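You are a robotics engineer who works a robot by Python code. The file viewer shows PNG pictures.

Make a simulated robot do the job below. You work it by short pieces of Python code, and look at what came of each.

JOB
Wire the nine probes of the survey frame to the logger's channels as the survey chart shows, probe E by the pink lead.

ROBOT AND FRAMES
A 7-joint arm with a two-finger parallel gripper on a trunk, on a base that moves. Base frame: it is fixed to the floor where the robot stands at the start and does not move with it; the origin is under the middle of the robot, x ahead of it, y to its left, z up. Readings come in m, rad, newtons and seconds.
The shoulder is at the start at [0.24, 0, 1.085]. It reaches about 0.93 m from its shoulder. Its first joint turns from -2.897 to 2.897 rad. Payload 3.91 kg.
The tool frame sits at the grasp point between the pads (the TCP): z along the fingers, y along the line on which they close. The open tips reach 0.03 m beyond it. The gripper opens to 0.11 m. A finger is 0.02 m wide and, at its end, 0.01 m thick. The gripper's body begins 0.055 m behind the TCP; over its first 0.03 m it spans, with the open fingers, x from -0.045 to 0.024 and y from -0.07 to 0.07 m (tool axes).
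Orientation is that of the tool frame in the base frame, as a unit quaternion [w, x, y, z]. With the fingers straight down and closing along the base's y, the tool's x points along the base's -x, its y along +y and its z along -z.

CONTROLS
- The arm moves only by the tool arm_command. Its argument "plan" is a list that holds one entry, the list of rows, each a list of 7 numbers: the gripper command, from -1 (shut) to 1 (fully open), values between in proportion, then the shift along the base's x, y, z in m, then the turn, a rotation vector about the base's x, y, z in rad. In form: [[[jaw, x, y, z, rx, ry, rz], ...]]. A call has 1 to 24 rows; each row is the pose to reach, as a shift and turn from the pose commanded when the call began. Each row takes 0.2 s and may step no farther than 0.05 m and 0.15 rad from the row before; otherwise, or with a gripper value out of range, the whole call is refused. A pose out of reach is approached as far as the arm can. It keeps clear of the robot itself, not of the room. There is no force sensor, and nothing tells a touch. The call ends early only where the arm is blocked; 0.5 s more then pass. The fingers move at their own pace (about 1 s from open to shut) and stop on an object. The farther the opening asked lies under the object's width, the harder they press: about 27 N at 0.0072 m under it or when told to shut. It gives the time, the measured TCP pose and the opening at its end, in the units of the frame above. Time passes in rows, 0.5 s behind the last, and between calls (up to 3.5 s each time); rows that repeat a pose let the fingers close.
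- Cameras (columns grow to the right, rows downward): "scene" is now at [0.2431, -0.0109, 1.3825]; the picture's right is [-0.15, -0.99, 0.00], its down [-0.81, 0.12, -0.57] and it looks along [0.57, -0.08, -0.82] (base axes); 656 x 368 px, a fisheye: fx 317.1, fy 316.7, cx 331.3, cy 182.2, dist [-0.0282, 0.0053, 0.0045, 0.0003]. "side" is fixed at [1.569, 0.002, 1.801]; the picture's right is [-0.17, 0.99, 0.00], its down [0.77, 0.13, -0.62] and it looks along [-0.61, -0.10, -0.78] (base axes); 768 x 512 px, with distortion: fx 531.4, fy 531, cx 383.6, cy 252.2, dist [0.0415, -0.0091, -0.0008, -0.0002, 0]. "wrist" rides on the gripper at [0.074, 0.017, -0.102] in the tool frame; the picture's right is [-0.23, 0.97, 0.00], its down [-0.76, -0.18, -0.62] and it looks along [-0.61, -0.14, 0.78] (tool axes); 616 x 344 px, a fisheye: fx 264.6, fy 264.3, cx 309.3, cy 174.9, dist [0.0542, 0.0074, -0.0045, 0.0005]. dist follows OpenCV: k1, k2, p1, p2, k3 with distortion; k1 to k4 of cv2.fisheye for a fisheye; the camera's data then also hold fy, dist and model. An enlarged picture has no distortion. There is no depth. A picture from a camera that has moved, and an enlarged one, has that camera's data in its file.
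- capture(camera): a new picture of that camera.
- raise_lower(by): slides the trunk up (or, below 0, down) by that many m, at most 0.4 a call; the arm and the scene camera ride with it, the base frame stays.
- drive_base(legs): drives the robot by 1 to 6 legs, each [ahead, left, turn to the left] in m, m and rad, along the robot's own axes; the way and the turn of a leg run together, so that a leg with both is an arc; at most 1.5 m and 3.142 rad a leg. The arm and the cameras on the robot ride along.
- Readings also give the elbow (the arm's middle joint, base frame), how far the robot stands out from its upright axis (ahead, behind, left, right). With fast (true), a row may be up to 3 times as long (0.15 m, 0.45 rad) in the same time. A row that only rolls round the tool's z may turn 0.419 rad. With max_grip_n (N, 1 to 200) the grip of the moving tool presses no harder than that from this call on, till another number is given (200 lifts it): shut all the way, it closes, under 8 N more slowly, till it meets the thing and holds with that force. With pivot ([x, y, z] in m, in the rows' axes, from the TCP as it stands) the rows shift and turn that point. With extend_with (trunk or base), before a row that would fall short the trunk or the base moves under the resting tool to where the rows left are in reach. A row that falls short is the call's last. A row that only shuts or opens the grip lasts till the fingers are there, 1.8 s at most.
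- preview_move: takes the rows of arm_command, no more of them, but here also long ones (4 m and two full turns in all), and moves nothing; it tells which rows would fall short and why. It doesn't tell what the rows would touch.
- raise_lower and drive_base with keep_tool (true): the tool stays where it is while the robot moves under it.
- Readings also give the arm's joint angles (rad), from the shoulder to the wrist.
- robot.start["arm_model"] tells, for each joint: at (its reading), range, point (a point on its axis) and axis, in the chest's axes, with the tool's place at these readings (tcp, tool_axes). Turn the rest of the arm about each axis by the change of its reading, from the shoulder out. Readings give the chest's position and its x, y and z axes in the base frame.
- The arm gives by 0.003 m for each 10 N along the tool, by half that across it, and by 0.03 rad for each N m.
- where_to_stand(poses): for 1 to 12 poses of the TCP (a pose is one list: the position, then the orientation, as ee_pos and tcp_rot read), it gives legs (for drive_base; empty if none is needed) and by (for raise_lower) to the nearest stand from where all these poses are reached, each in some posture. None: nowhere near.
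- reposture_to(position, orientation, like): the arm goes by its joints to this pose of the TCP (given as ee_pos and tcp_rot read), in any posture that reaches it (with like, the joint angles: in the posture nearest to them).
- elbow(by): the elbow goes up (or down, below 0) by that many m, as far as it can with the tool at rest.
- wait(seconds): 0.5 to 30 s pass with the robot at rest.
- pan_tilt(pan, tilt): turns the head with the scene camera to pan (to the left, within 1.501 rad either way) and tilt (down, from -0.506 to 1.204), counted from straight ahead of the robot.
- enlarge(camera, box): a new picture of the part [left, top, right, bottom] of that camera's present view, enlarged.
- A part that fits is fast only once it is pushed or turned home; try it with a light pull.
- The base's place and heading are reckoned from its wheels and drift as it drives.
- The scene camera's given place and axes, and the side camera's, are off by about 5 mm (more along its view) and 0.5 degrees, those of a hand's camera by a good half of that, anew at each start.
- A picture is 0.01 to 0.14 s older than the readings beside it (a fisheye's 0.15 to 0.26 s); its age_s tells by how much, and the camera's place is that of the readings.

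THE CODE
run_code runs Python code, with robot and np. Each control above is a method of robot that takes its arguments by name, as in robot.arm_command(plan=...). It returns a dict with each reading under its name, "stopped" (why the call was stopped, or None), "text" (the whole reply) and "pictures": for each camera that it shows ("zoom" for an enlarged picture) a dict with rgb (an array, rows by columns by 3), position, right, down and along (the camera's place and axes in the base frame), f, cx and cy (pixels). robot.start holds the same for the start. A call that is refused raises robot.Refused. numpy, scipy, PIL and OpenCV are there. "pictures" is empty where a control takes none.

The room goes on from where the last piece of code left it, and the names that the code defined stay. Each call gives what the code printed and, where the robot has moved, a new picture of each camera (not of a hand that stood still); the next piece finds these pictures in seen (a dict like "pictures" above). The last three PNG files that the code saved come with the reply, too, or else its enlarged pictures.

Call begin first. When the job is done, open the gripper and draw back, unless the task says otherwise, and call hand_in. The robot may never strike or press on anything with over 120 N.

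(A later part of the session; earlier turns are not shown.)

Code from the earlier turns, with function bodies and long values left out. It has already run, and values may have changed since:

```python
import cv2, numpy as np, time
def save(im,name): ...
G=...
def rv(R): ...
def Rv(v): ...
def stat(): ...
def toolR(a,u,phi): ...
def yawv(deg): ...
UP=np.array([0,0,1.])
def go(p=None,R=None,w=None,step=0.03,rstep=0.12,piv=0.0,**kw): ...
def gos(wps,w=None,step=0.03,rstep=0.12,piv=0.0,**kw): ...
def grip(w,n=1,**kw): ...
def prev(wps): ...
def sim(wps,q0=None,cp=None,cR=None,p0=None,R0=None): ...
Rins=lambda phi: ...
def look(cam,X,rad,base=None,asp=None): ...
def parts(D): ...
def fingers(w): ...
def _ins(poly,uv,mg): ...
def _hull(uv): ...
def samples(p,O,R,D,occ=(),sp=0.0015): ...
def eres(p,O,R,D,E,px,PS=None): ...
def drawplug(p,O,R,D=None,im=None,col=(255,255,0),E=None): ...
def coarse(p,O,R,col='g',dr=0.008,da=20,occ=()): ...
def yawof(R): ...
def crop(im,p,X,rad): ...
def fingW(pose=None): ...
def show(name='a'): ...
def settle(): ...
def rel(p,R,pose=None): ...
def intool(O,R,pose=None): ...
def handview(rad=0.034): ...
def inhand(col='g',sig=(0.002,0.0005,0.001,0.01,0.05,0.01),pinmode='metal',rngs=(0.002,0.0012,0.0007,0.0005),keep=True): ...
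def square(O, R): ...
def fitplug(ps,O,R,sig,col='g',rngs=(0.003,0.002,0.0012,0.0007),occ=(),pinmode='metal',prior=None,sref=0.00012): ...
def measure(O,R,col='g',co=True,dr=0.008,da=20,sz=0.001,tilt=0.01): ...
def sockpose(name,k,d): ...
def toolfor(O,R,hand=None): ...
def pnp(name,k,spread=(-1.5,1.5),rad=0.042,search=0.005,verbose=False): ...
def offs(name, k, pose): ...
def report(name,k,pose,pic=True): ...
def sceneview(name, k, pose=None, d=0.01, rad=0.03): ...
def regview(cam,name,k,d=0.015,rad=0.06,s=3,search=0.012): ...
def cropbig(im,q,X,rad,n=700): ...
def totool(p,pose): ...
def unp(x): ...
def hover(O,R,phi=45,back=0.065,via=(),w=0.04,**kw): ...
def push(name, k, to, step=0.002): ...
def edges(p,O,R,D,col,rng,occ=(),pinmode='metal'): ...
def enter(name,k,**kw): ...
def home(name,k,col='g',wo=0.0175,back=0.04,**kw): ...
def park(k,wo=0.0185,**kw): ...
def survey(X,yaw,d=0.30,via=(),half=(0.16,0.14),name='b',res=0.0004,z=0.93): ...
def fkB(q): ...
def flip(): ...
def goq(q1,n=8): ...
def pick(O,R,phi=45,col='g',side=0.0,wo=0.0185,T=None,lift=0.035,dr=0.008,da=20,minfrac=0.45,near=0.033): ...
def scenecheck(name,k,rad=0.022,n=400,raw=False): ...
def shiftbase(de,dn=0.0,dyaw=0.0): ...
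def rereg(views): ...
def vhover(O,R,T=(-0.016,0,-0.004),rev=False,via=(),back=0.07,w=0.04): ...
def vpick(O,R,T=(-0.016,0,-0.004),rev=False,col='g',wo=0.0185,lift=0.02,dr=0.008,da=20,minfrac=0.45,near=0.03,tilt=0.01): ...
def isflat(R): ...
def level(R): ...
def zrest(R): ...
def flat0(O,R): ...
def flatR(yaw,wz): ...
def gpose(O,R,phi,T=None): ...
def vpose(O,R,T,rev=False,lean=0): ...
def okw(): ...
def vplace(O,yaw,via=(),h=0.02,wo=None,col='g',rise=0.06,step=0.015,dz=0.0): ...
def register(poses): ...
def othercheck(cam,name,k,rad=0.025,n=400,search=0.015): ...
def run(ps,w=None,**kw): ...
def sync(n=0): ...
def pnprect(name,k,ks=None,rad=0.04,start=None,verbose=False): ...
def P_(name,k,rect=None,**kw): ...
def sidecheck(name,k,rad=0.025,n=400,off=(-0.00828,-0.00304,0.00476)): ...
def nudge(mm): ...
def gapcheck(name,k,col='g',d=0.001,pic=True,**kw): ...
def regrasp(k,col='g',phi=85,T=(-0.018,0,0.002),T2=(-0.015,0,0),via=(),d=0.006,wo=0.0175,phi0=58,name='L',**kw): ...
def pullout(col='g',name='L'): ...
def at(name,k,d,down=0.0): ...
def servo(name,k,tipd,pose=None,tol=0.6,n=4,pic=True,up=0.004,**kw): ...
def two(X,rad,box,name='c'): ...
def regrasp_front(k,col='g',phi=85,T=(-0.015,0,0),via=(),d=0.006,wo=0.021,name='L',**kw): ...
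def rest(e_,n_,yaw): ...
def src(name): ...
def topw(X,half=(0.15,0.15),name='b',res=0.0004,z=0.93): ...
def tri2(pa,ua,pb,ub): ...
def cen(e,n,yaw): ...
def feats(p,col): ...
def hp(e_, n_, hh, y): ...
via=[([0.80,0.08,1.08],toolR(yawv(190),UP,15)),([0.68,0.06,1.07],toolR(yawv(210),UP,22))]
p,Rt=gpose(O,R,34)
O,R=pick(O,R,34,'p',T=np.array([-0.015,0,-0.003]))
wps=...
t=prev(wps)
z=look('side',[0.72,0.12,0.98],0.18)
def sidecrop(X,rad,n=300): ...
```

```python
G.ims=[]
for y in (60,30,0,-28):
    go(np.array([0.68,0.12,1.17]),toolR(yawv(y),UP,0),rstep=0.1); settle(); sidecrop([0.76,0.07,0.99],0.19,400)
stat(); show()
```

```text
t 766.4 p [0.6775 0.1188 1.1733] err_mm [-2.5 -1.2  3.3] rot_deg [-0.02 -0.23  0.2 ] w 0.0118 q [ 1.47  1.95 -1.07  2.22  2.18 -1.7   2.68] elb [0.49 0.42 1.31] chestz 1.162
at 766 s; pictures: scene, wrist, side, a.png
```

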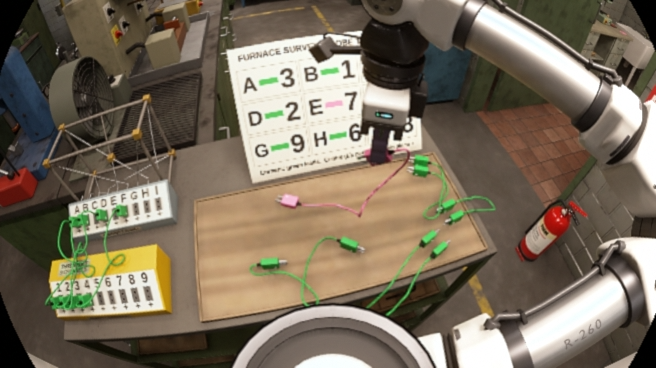

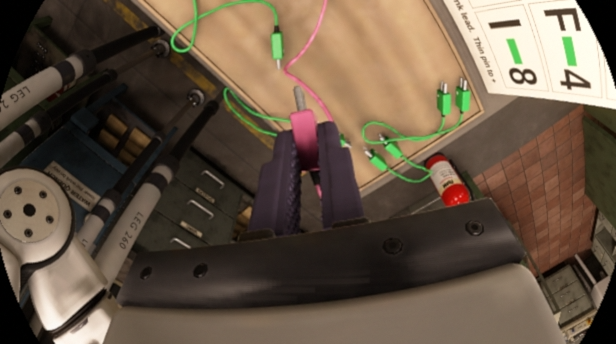

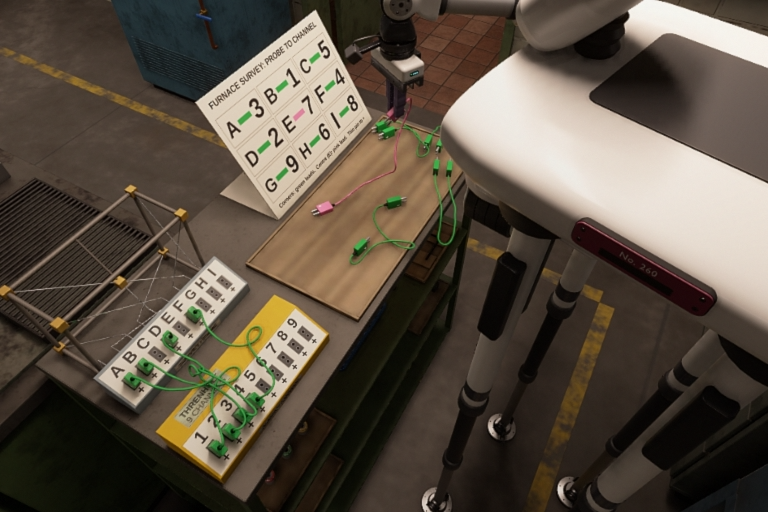

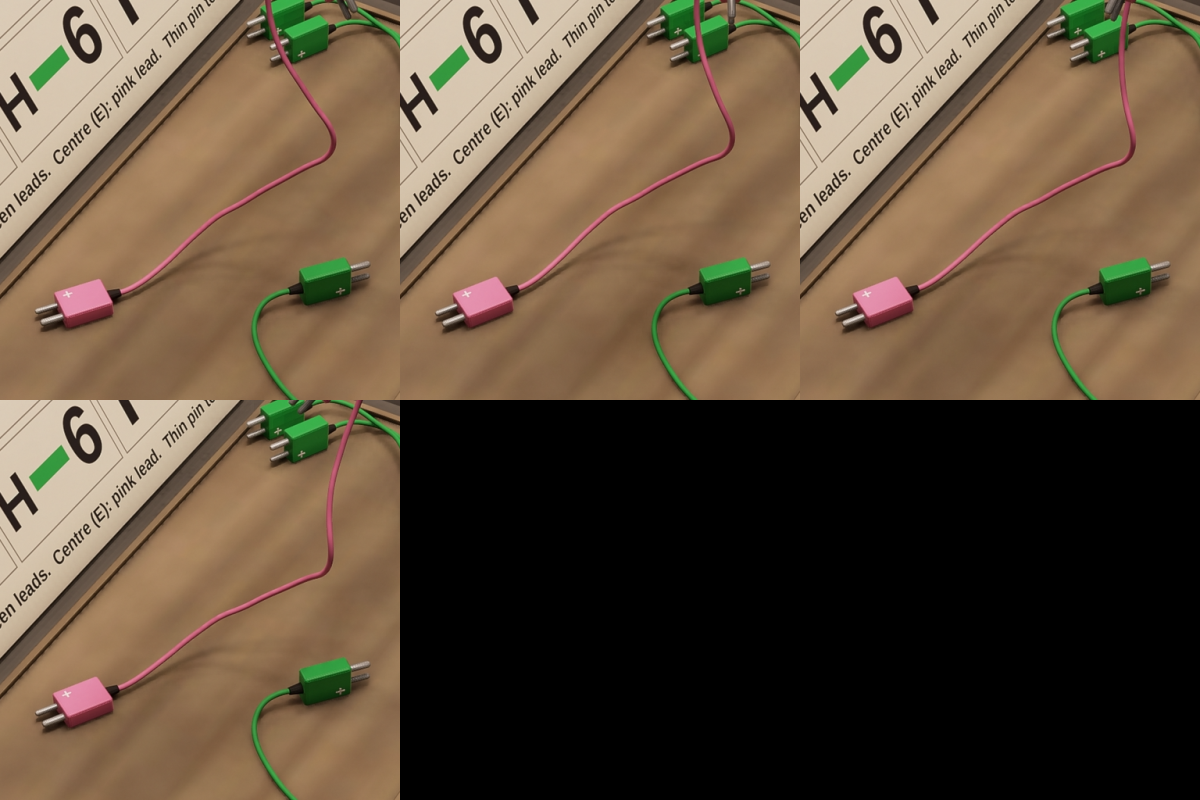

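```python
G.ims=[]
V=lambda y,f=0: toolR(yawv(y),UP,f)
wps=[([0.70,0.11,1.17],V(60)),([0.77,0.09,1.19],V(110)),([0.88,0.07,1.18],V(120)),([1.0,0.07,1.13],V(140))]
sim(wps)
gos(wps[:3],step=0.02); sidecrop([0.84,0.08,0.99],0.19,400)
gos(wps[3:],step=0.015); settle(); sidecrop([0.88,0.08,0.99],0.19,400); show()
```

```text
[0.7  0.11 1.17] q [ 1.25  1.72 -0.98  2.23  2.08 -1.92  1.38] err 0.0 elb [0.47 0.35 1.24] wr [0.7  0.11 1.37]
[0.77 0.09 1.19] q [ 0.99  1.73 -0.93  2.19  2.11 -1.96  0.75] err 0.0 elb [0.49 0.26 1.24] wr [0.77 0.09 1.39]
[0.88 0.07 1.18] q [ 0.66  1.76 -1.    2.15  2.06 -1.92  0.86] err 0.0 elb [0.56 0.16 1.25] wr [0.88 0.07 1.38]
[1.   0.07 1.13] q [ 0.31  1.71 -1.15  2.12  1.92 -1.85  0.75] err 0.0 elb [0.66 0.08 1.23] wr [1.   0.07 1.33]
at 776 s; pictures: scene, wrist, side, a.png
```

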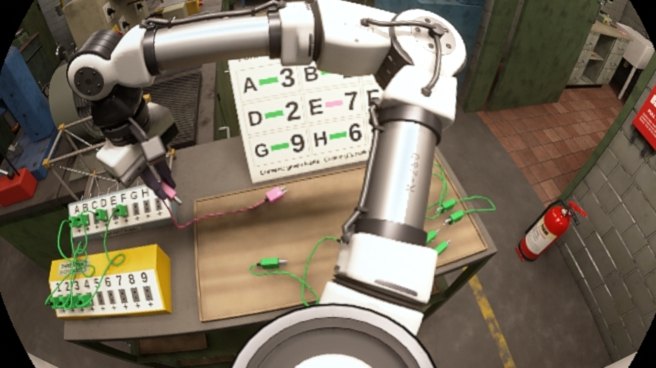

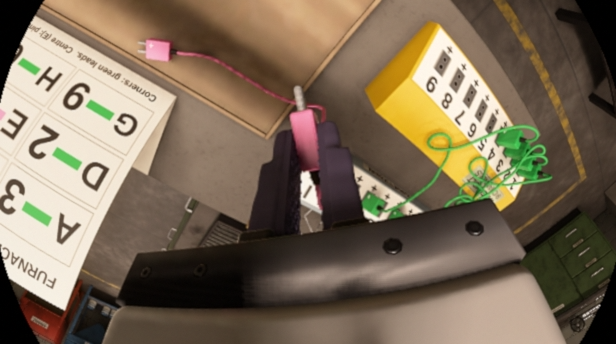

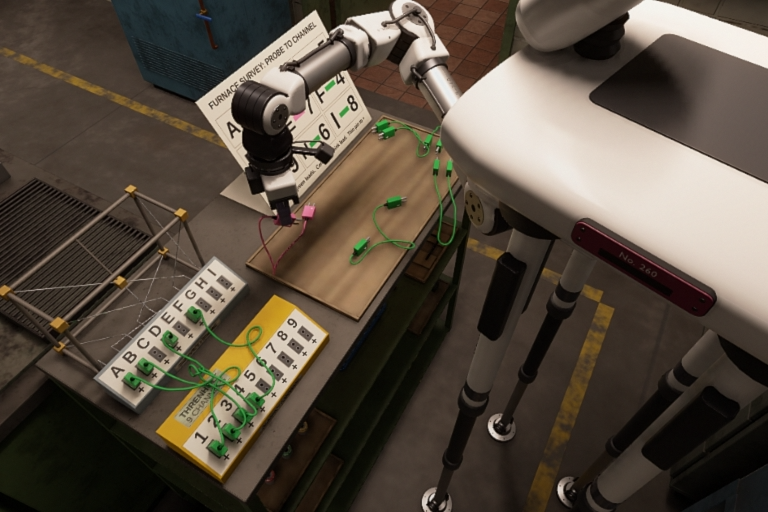

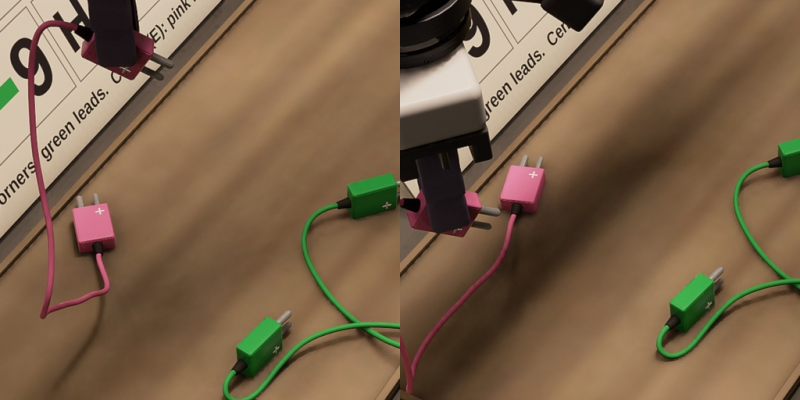

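```python
G.ims=[]
wps=[([1.08,0.13,1.13],V(170)),([1.16,0.19,1.11],V(215)),([1.17,0.21,1.08],V(260,-15)),at('L',6,0.055),at('L',6,0.030)]
sim(wps); t=prev(wps); print(t)
gos(wps[:2],step=0.012); sidecrop([0.98,0.10,0.97],0.19,400)
gos(wps[2:],step=0.012); settle(); sidecrop([0.98,0.10,0.97],0.19,400)
report('L',6,P_('L',6,spread=(-1,1))); show()
```

```text
[1.08 0.13 1.13] q [ 0.12  1.9  -1.25  2.12  2.02 -1.66  0.41] err 0.0 elb [0.73 0.08 1.29] wr [1.08 0.13 1.33]
[1.16 0.19 1.11] q [-0.19  1.83 -1.29  2.07  1.93 -1.68 -0.13] err 0.0 elb [0.83 0.05 1.26] wr [1.16 0.19 1.31]
[1.17 0.21 1.08] q [-0.21  1.58 -1.25  2.05  1.94 -1.69 -0.91] err 0.0 elb [0.83 0.04 1.17] wr [1.16 0.16 1.28]
[1.171 0.193 1.041] q [-0.19  1.43 -1.3   1.95  1.97 -1.71 -1.17] err 0.0 elb [0.83 0.04 1.12] wr [1.17 0.1  1.23]
[1.171 0.18  1.019] q [-0.17  1.4  -1.34  1.93  1.93 -1.71 -1.22] err 0.0 elb [0.82 0.04 1.11] wr [1.17 0.09 1.2 ]
every row is in reach
tip [ 2.12  1.01 17.33] ang [ 0.1 -0.  -0.1] holes 10 rms 0.03 sd [0.09 0.08 0.19]
at 783 s; pictures: scene, wrist, side, a.png
```

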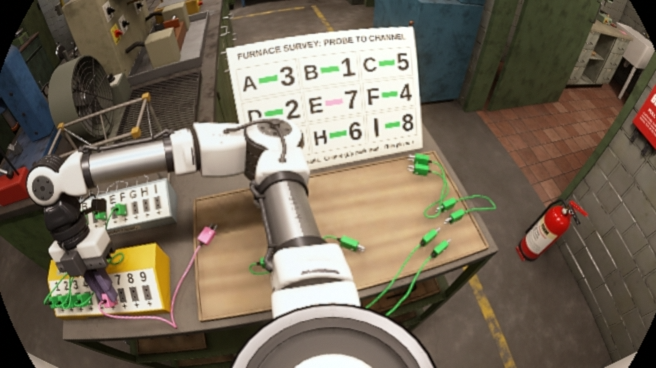

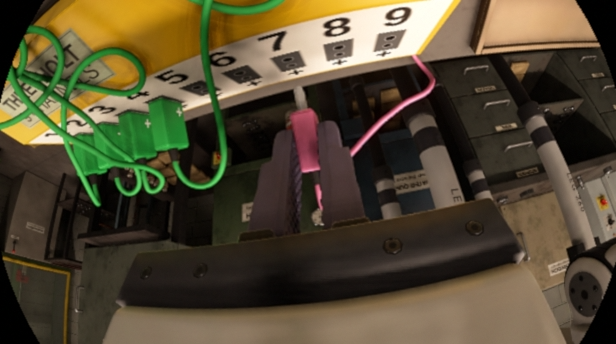

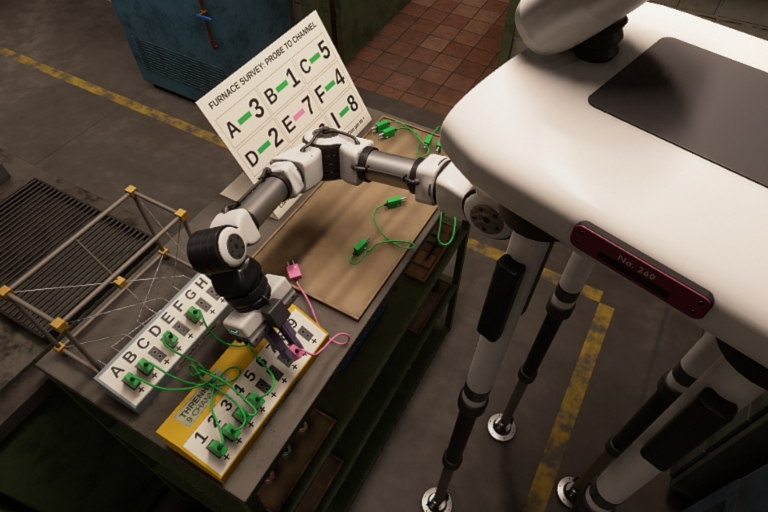

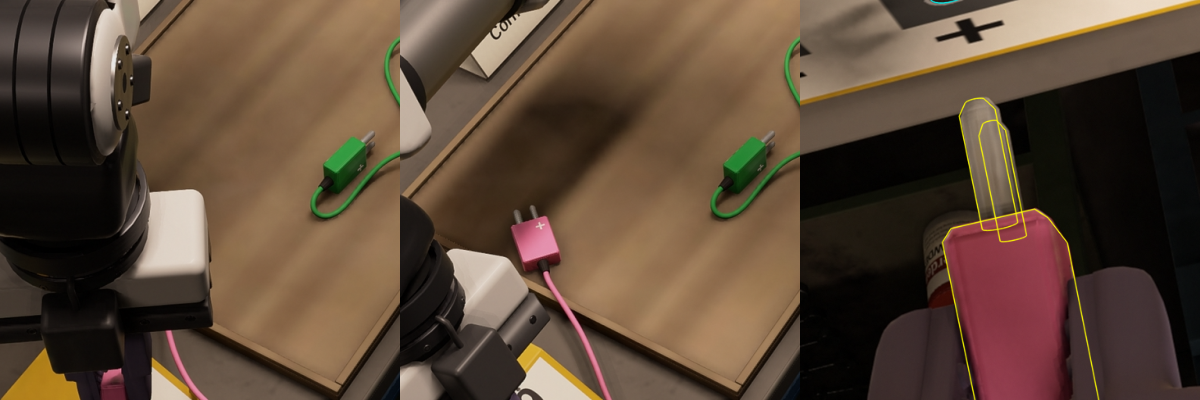

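```python
G.ims=[]
servo('L',6,0.003,None,spread=(-1,1))
try: scenecheck('L',6,raw=True)
except Exception as ex: print('scene',ex)
try: sidecheck('L',6)
except Exception as ex: print('side',ex)
show()
```

```text
tip [-0.28 -0.98  4.27] ang [ 0.1 -0.1 -0.1] holes 4 rms 0.02 sd [0.27 0.17 0.61]
tip [ 0.1  -0.08  2.47] ang [ 0.1 -0.1 -0.1] holes 4 rms 0.01 sd [0.27 0.16 0.6 ]
tip [ 0.1  -0.08  2.47] ang [ 0.1 -0.1 -0.1] holes 4 rms 0.01 sd [0.27 0.16 0.6 ]
scene reg [(4, 0), (4, 1), (6, 1), (7, 0), (7, 1), (8, 0), (8, 1)] [ 1.3628  2.4867 -0.2146] [0.1111 0.0525 0.0778]
at 786 s; pictures: scene, wrist, side, a.png
```

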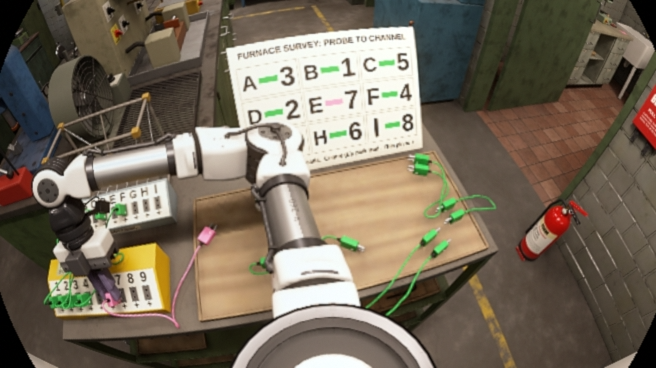

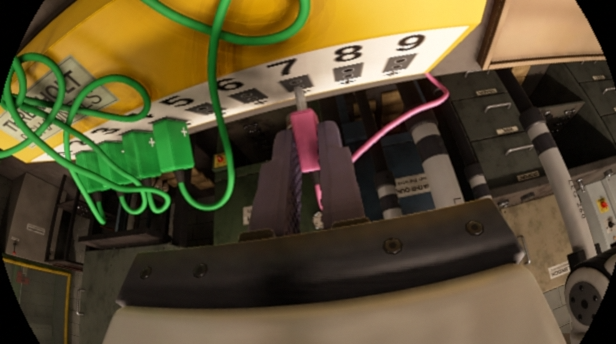

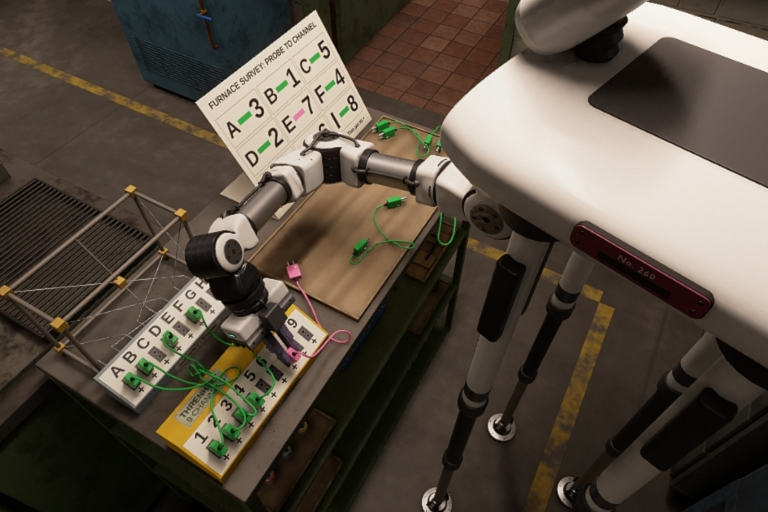

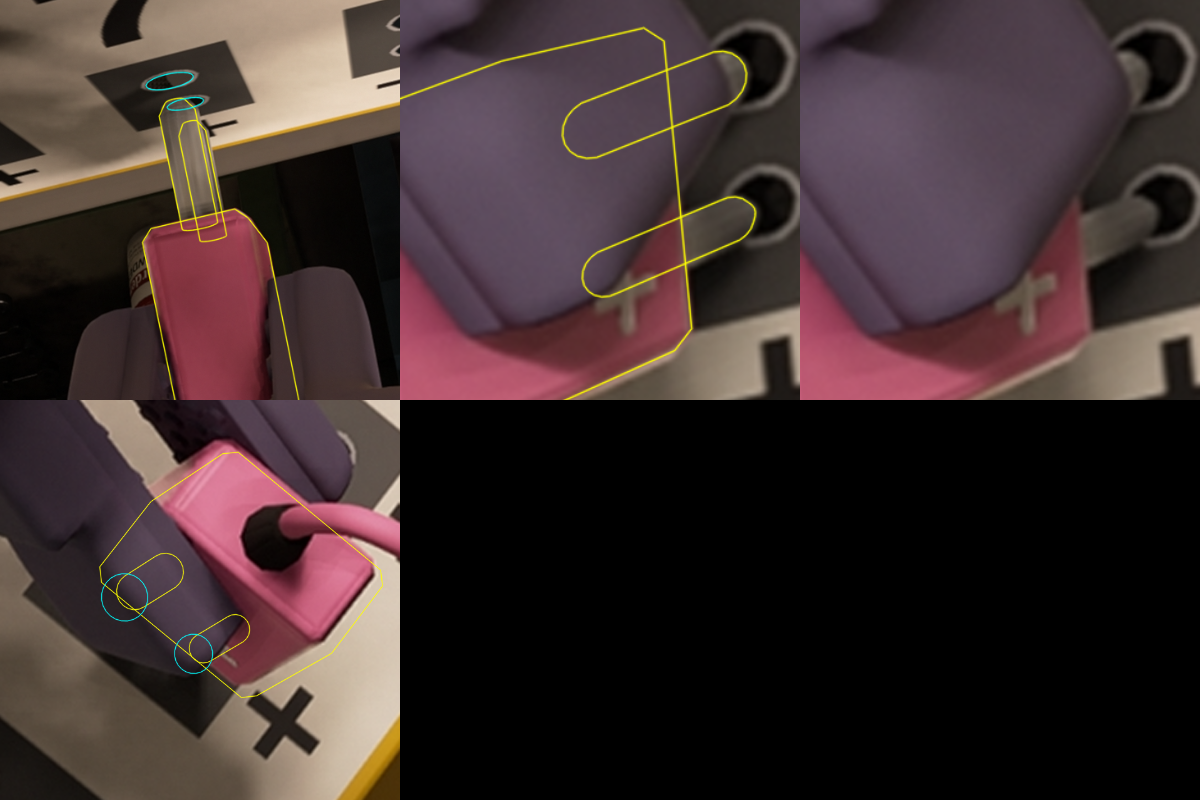

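```python
G.ims=[]
for kw in (dict(rect=[6]),dict(rect=[7,8]),dict(spread=(0,2))):
    try: report('L',6,P_('L',6,**kw),False)
    except Exception as ex: print(kw,ex)
P_('L',6,spread=(-1,1))
try: home('L',6,col='p',wo=0.018,spread=(-1,1))
finally: show()
```

```text
tip [ 0.02 -1.    2.53] ang [ 0.1 -0.1 -0.1] holes 36 rms 0.01 sd [0.15 0.13 0.46]
tip [ 0.17 -0.43  2.64] ang [ 0.2  0.  -0.2] holes 80 rms 0.02 sd [0.07 0.04 0.22]
tip [ 0.09 -0.06  2.47] ang [ 0.1 -0.1 -0.1] holes 4 rms 0.01 sd [0.27 0.16 0.6 ]
cmd 5.5 tip [-0.2   0.72 -4.94] ang [-0.  -0.1 -0.2] holes 2 rms 0.01 sd [0.83 0.54 1.78]
cmd 19.5 pnp: only 0 holes
pnp: only 0 holes
Traceback (most recent call last):
  File "code132", line 6, in <module>
    try: home('L',6,col='p',wo=0.018,spread=(-1,1))
         ~~~~^^^^^^^^^^^^^^^^^^^^^^^^^^^^^^^^^^^^^^
RuntimeError: no holes
at 790 s; pictures: scene, wrist, side, 1940_zoom.png, 1941_zoom.png, 1942_zoom.png
```

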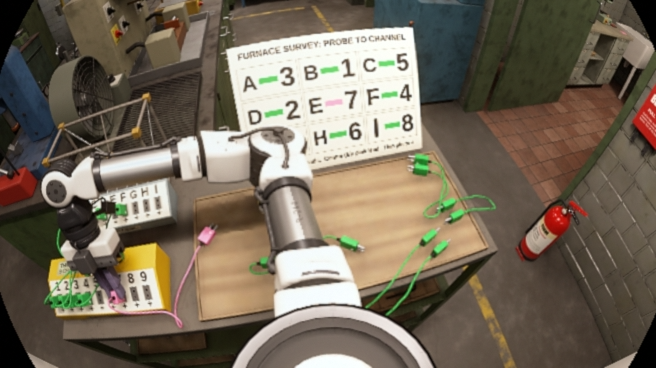

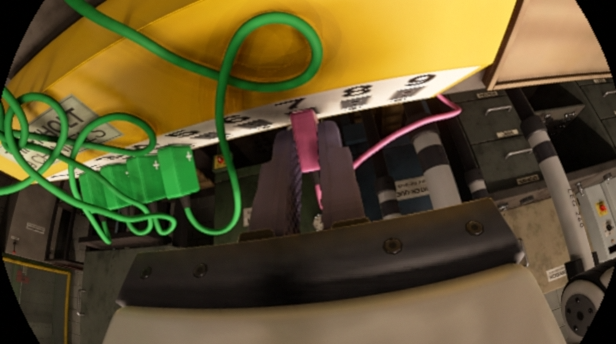

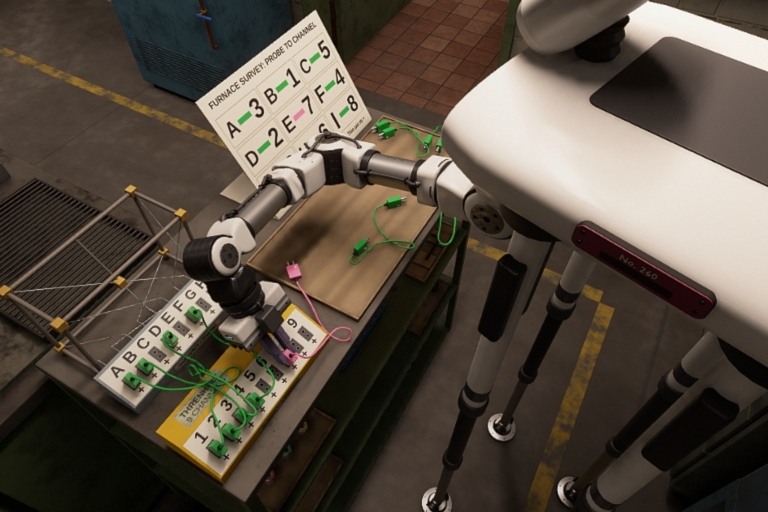

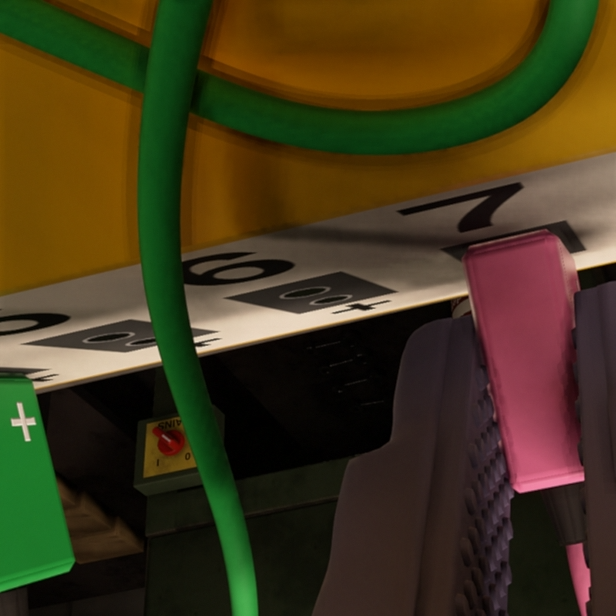

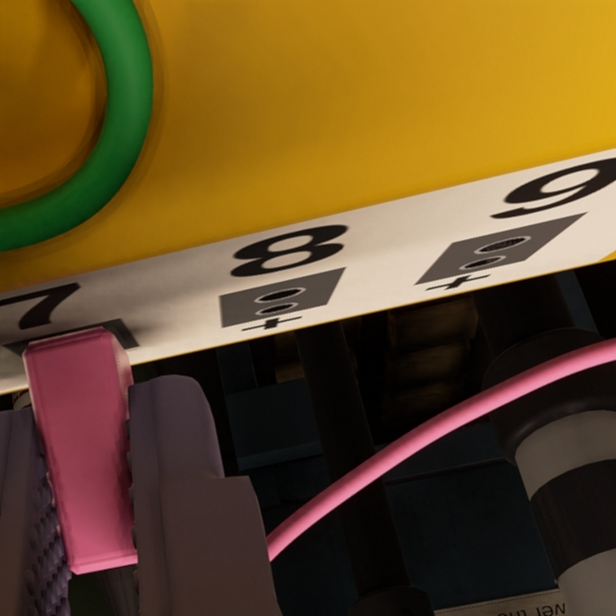

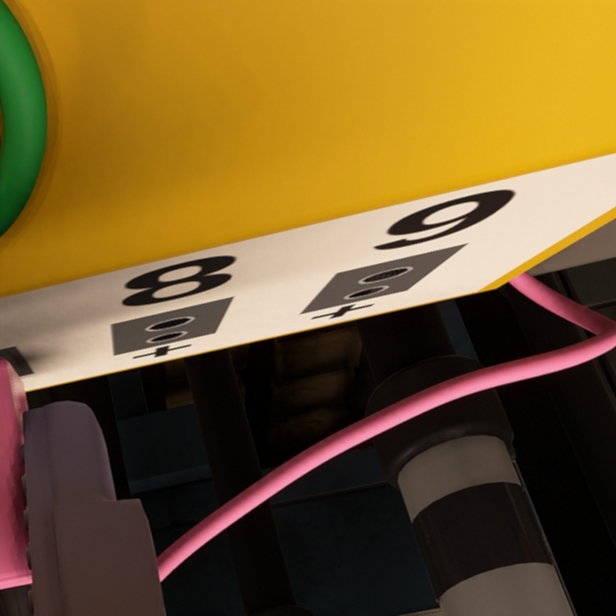

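```python
G.ims=[]
def rep(name,k,pic=False,**kw):
    try: return report(name,k,P_(name,k,**kw),pic)[0]
    except Exception as ex: print('no pose',ex); return None
N=G.pan['L'][1][:,2]; kw=dict(rect=[7,8])
rep('L',6,**kw); stat()
go(G.ins-N*0.022,step=0.002); settle(); rep('L',6,**kw); stat()
go(G.ins-N*0.0135,step=0.003); settle(); print('pull'); rep('L',6,**kw); stat()
go(G.ins-N*0.020,step=0.003); settle(); rep('L',6,True,**kw)
go(G.ins-N*0.0155); grip(0.018,2); go(G.p-G.R[:,2]*0.04,step=0.01); settle()
gapcheck('L',6,'p',**kw); z=look('scene',[1.17,0.175,0.965],0.035); save(z['rgb'],'b'); show()
```

```text
tip [  0.97   1.11 -21.3 ] ang [-0.2  0.4  0. ] holes 16 rms 0.01 sd [0.87 1.7  1.79]
t 790.0 p [1.1692 0.1635 0.9932] err_mm [-2.6  1.6  6.4] rot_deg [ 0.36 -0.49  0.2 ] w 0.0118 q [-0.15  1.37 -1.38  1.89  1.89 -1.7  -1.3 ] elb [0.81 0.05 1.09] chestz 1.16
tip [  3.42   1.47 -21.24] ang [-0.3  0.3 -0. ] holes 16 rms 0.02 sd [0.86 0.87 1.76]
t 791.1 p [1.1693 0.1633 0.9932] err_mm [-2.5  2.6  8.6] rot_deg [ 0.53 -0.45  0.11] w 0.0118 q [-0.15  1.37 -1.38  1.88  1.89 -1.7  -1.3 ] elb [0.82 0.05 1.09] chestz 1.158
pull
tip [  0.06  -0.3  -15.08] ang [-0.   0.2 -0.2] holes 80 rms 0.02 sd [0.11 0.03 0.26]
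t 792.4 p [1.1692 0.1638 0.9933] err_mm [-2.6 -1.1  1.3] rot_deg [-0.1  -0.27  0.02] w 0.0118 q [-0.15  1.37 -1.37  1.9   1.89 -1.7  -1.28] elb [0.82 0.04 1.09] chestz 1.158
tip [  3.85   1.72 -21.27] ang [-0.1  0.3 -0. ] holes 16 rms 0.02 sd [0.86 0.63 1.76]
L 6 gap 0.09 mm sd 0.11 good 31 / 65
at 797 s; pictures: scene, wrist, side, b.png, a.png
```

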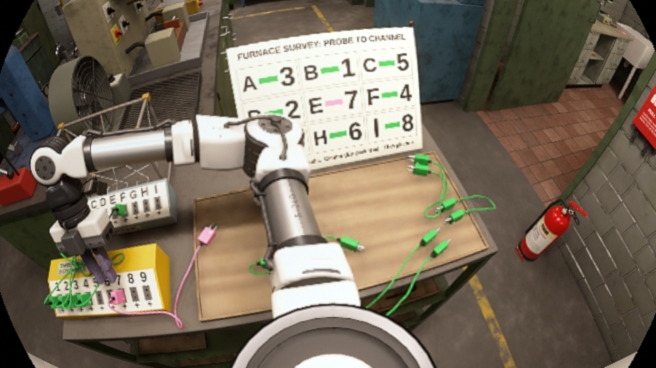

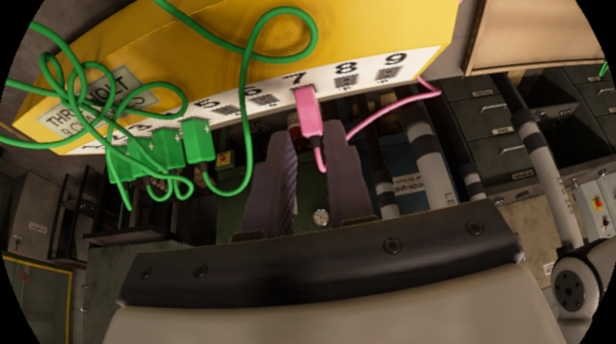

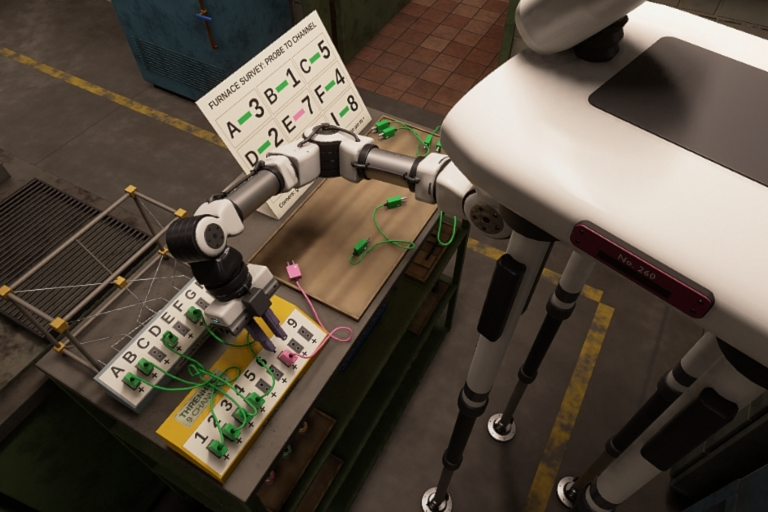

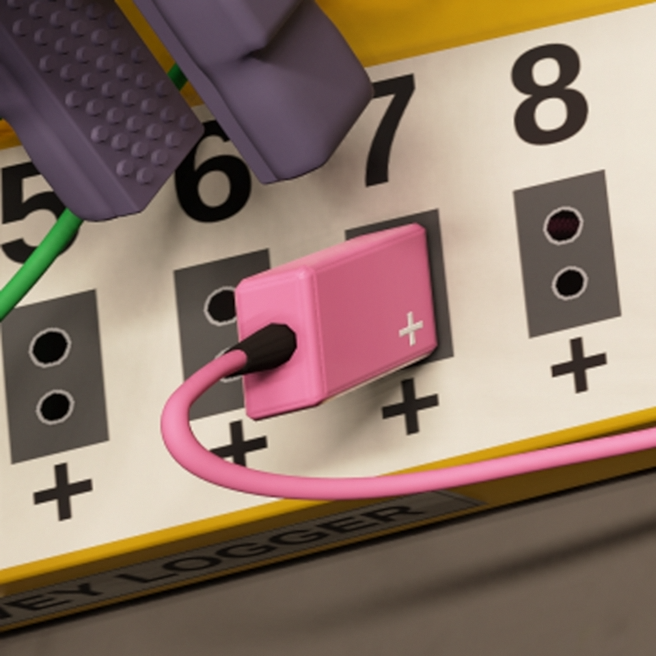

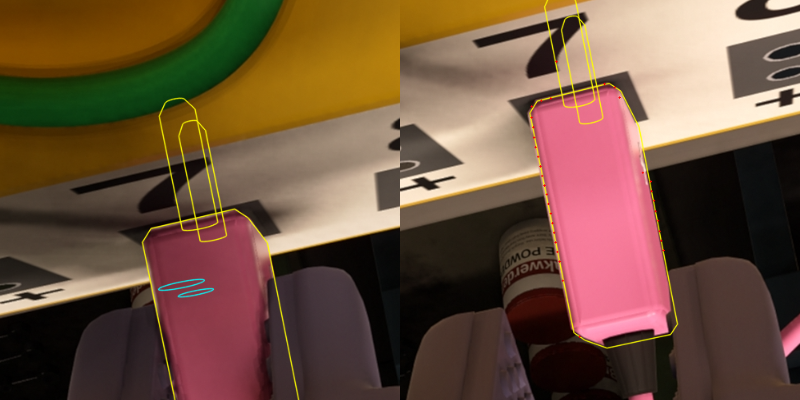

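```python
G.ims=[]
gos([(G.p+[0,0.0,0.05],G.R),([1.15,0.14,1.16],V(265,0))]); settle()
shiftbase(-0.15,0.0,0)
register((([1.13,0.16,1.13],Rins(65),'L',7),([1.14,0.05,1.10],Rins(90),'F',7)))
print(G.pan['L'][0],G.pan['F'][0]); 
survey((0.96,0.08),230,d=0.26,half=(0.15,0.13),via=[([1.08,0.08,1.14],V(255))]); stat()
```

```text
drove None [-0.1512  0.0004 -0.0006] base [0.7318 0.6336 0.    ] -105.4204613541372
t 800.9 p [0.9957 0.1371 1.1612] err_mm [-2.3 -2.6  1.2] rot_deg [-0.37 -0.29 -0.02] w 0.0178 q [-0.12  1.88 -1.22  1.94  1.98 -1.77 -1.17] elb [0.66 0.06 1.28] chestz 1.16
8 [ 0.2301  0.4563 -0.2049] [0.0284 0.0132 0.3332] [-4.5499 -2.0477  3.8   ]
8 [-0.755  -0.0471 -0.0526] [ 0.0059  0.0815 -0.0023] [-1.6513 -0.5815  1.1   ]
rereg [-0.2625  0.2046 -0.1287] 0.16546861976805605
[1.2292 0.1697 0.9537] [ 1.2119 -0.0336  0.9535]
t 808.0 p [0.972  0.1067 1.0782] err_mm [-2.6 -2.2  2.1] rot_deg [-0.39 -0.05 -0.12] w 0.1091 q [-0.06  1.91 -1.44  2.04  1.84 -1.65 -0.59] elb [0.64 0.06 1.28] chestz 1.161
at 808 s; pictures: scene, wrist, side, b.png
```

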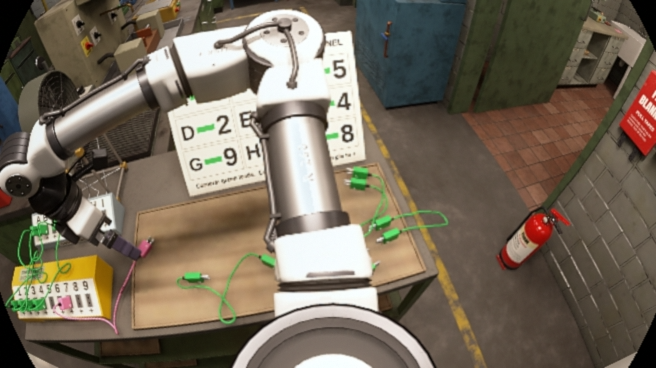

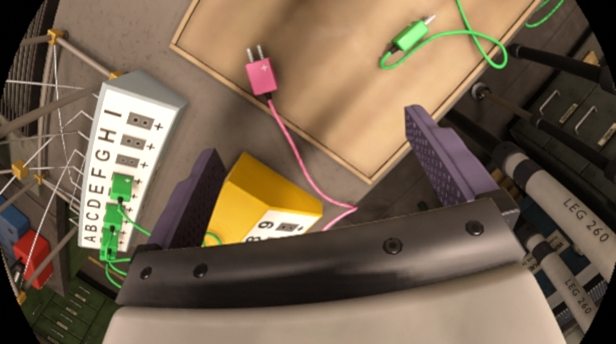

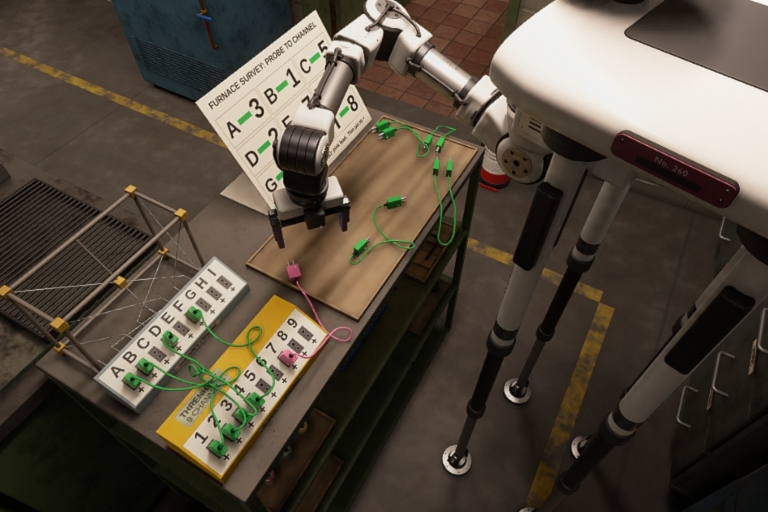

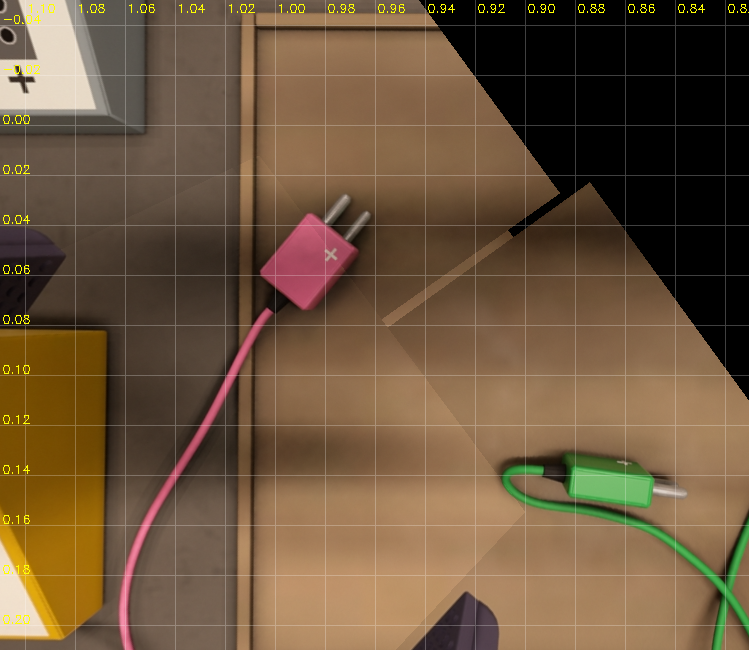

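```python
G.ims=[]
src('flatR'); src('zrest'); src('vpose'); src('okw'); src('flat0')
R=flatR(231,-1); O=np.array([0.977,0.041,zrest(R)])
Tf=(-0.009,0,-0.0005)
vhover(O,R,T=Tf,w=0.05)
O,R,I=measure(O,R,'p',dr=0.008,da=12,sz=0.0007); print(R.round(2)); show()
```

```text
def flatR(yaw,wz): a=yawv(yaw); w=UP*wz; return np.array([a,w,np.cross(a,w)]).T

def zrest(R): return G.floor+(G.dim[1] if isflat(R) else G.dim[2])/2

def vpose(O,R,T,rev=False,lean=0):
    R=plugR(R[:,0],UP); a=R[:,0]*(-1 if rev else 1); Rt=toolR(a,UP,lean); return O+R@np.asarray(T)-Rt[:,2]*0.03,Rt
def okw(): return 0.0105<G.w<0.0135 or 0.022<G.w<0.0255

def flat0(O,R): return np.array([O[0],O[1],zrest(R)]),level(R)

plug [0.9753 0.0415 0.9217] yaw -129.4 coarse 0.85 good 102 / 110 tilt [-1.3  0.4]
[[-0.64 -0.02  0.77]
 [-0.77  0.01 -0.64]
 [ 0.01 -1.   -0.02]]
at 810 s; pictures: scene, wrist, side, a.png
```

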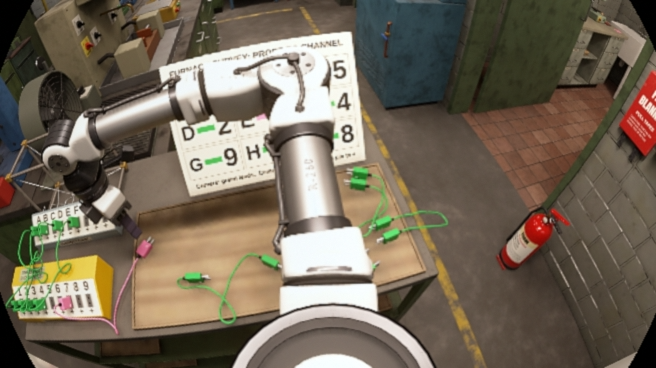

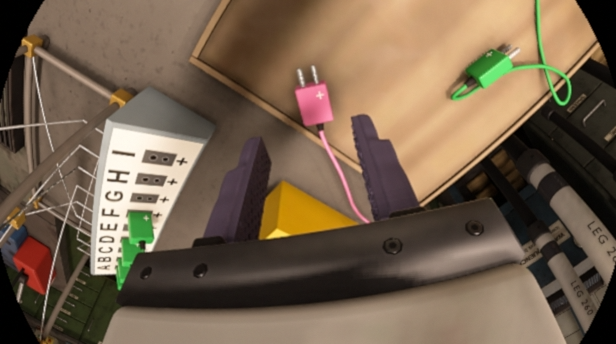

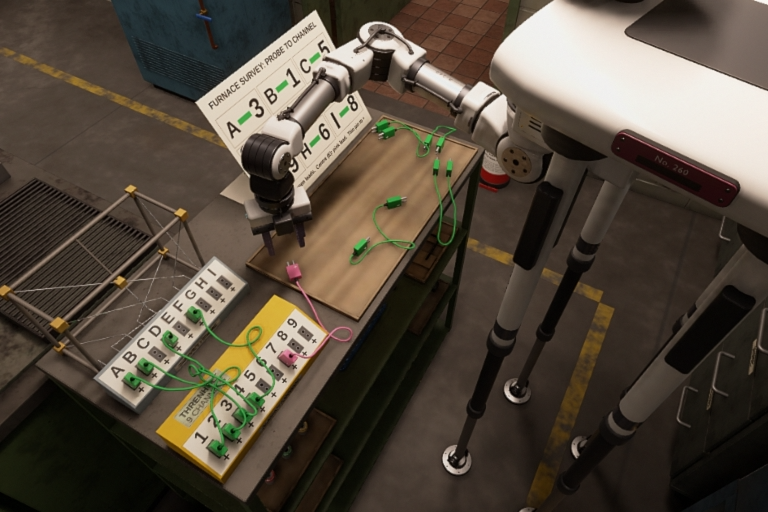

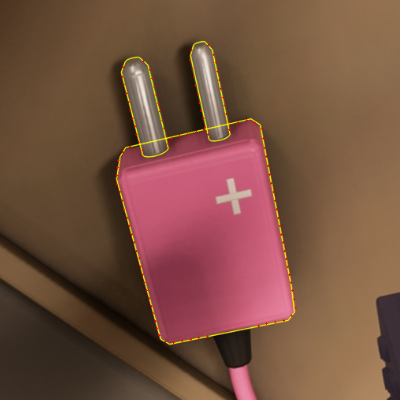

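```python
G.ims=[]
O,R=vpick(O,R,T=Tf,col='p',wo=0.031,lift=0.015)
O,R=vplace((0.905,0.052),202,h=0.015,col='p')
print(R.round(2))
Tt=np.array([-0.014,0,0.0015])
p,Rt=gpose(O,R,50,Tt); wps=[(p-Rt[:,2]*0.065+UP*0.03,Rt),(p-Rt[:,2]*0.065,Rt),(p,Rt)]; sim(wps); print(prev(wps)); show()
```

```text
plug [0.9754 0.0414 0.9215] yaw -129.4 coarse 0.85 good 102 / 110 tilt [-1.3  0. ]
plug [0.976  0.0402 0.9218] yaw -129.6 coarse 0.87 good 91 / 104 tilt [-0.6  0.2]
t 814.5 p [0.9822 0.0465 0.9515] err_mm [ 0.5 -1.4  2.3] rot_deg [-0.27 -0.12 -0.26] w 0.0304 q [-0.04  1.66 -1.65  1.91  1.64 -1.47 -0.77] elb [0.62 0.04 1.19] chestz 1.16
plug [0.976  0.0395 0.9216] yaw -129.6 coarse 0.83 good 63 / 100 tilt [0.3 0.1]
before grip [ 9.7797 -0.3301 29.9701]
plug [0.9062 0.0512 0.9209] yaw -157.7 coarse 0.86 good 109 / 109 tilt [-1.  -0.3]
[[-0.93 -0.    0.38]
 [-0.38 -0.   -0.93]
 [ 0.   -1.    0.  ]]
[0.986 0.084 1.013] q [-0.58  1.97 -2.01  1.69  1.85 -1.98 -0.13] err 0.0 elb [0.8  0.09 1.29] wr [1.13 0.14 1.14]
[0.986 0.084 0.983] q [-0.59  1.91 -2.03  1.68  1.8  -1.97 -0.1 ] err 0.0 elb [0.81 0.08 1.27] wr [1.13 0.14 1.11]
[0.94  0.065 0.941] q [-0.47  1.83 -2.04  1.78  1.68 -1.94 -0.08] err 0.0 elb [0.77 0.06 1.24] wr [1.09 0.12 1.07]
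every row is in reach
at 821 s; pictures: scene, wrist, side, a.png
```

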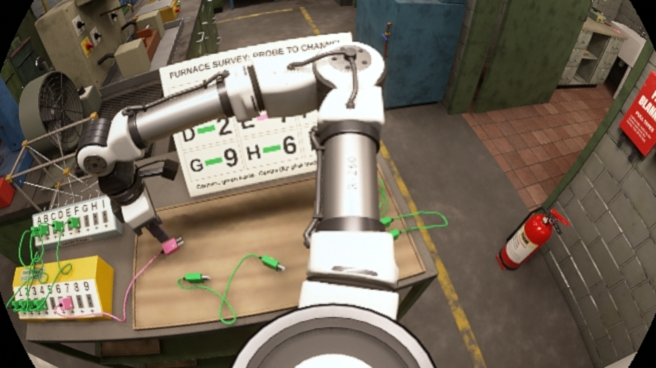

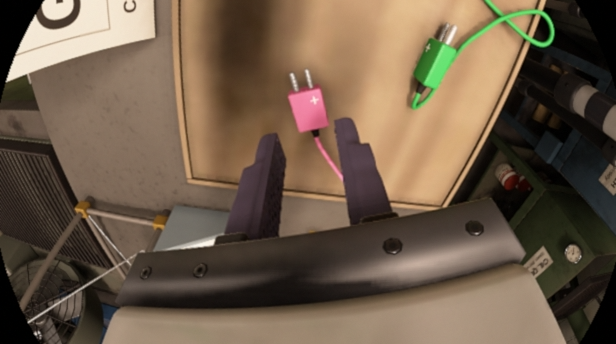

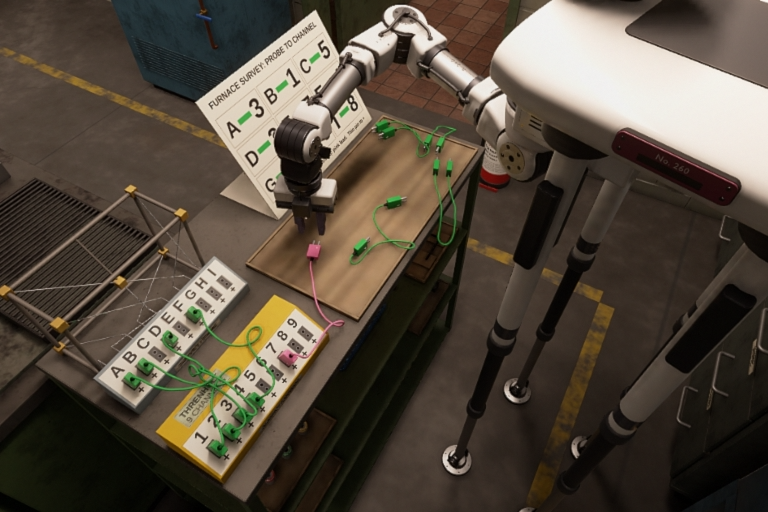

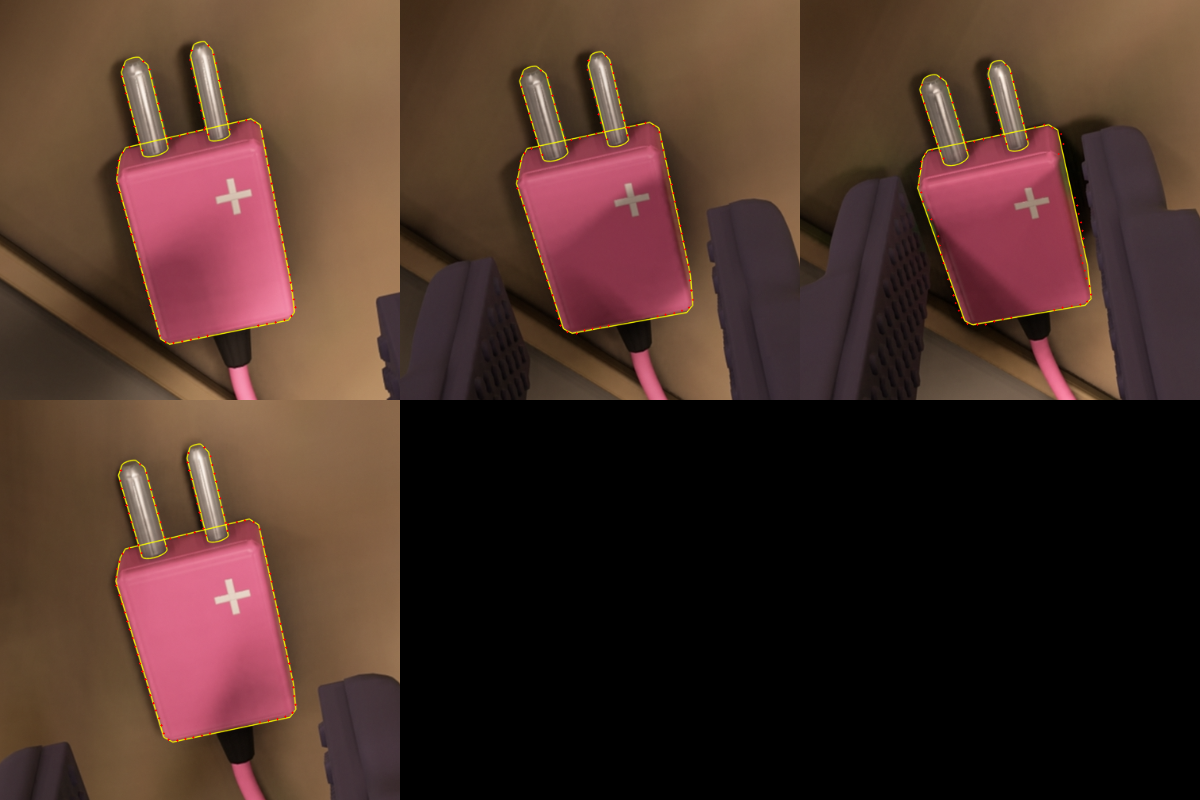

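```python
G.ims=[]
Tt=np.array([-0.014,0,0.0025])
p,Rt=gpose(O,R,50,Tt); gos([(p-Rt[:,2]*0.065+UP*0.03,Rt),(p-Rt[:,2]*0.065,Rt)],w=0.045); settle()
O,R=pick(O,R,50,'p',wo=0.031,T=Tt); stat()
pH,RH=at('L',8,0.030); print(pH,RH.round(2))
wps=[([0.97,0.09,1.05],V(195,20)),([1.03,0.16,1.08],Rv(0.5*rv(RH@V(190,0).T))@V(190,0)),at('L',8,0.06),at('L',8,0.03),at('L',8,0.004)]
sim(wps); print(prev(wps)); show()
```

```text
plug [0.9068 0.0521 0.9206] yaw -158.2 coarse 0.84 good 89 / 102 tilt [-0.1  0.5]
plug [0.9075 0.052  0.9193] yaw -158.3 coarse 0.80 good 68 / 101 tilt [0.4 0.1]
t 828.5 p [0.9427 0.0643 0.9414] err_mm [ 1.2 -1.5  0.3] rot_deg [-0.61  0.29  0.39] w 0.0309 q [-0.51  1.88 -2.1   1.76  1.74 -1.88 -0.09] elb [0.78 0.07 1.26] chestz 1.161
plug [0.9074 0.0533 0.921 ] yaw -157.0 coarse 0.70 good 50 / 80 tilt [ 0.5 -1.3]
before grip [ 7.8069  1.9102 41.0005]
in hand [ 6.8378 -0.3272 41.274 ] phi 50.0 d [-0.42  0.95  0.22 -0.03 -0.38 -0.11] sd [0.17 0.4  0.09 0.27 0.18 0.62] good 34 / 55 w 0.0238
t 831.0 p [0.9424 0.0641 0.9749] err_mm [ 1.  -1.7 -1.2] rot_deg [-0.73  0.3   0.44] w 0.0238 q [-0.49  1.95 -2.06  1.79  1.78 -1.92 -0.11] elb [0.78 0.07 1.28] chestz 1.162
[1.0884 0.2049 1.0109] [[-0.77  0.01  0.64]
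 [-0.31  0.87 -0.39]
 [-0.56 -0.49 -0.67]]
[0.97 0.09 1.05] q [-0.2   1.97 -1.65  1.89  1.91 -1.73 -0.05] err 0.0 elb [0.68 0.07 1.3 ] wr [1.04 0.11 1.24]
[1.03 0.16 1.08] q [-0.03  1.95 -1.41  2.27  1.58 -1.24  0.38] err 0.0 elb [0.62 0.07 1.3 ] wr [0.96 0.2  1.27]
[1.089 0.22  1.037] q [-0.28  1.92 -1.66  2.46  0.84 -1.23  0.99] err 0.0 elb [0.71 0.06 1.28] wr [0.96 0.3  1.17]
[1.088 0.205 1.011] q [-0.26  1.89 -1.74  2.44  0.75 -1.2   0.99] err 0.0 elb [0.7  0.06 1.27] wr [0.96 0.28 1.15]
[1.088 0.192 0.988] q [-0.25  1.85 -1.81  2.42  0.67 -1.17  0.99] err 0.0 elb [0.7  0.05 1.25] wr [0.96 0.27 1.12]
every row is in reach
at 831 s; pictures: scene, wrist, side, a.png
```

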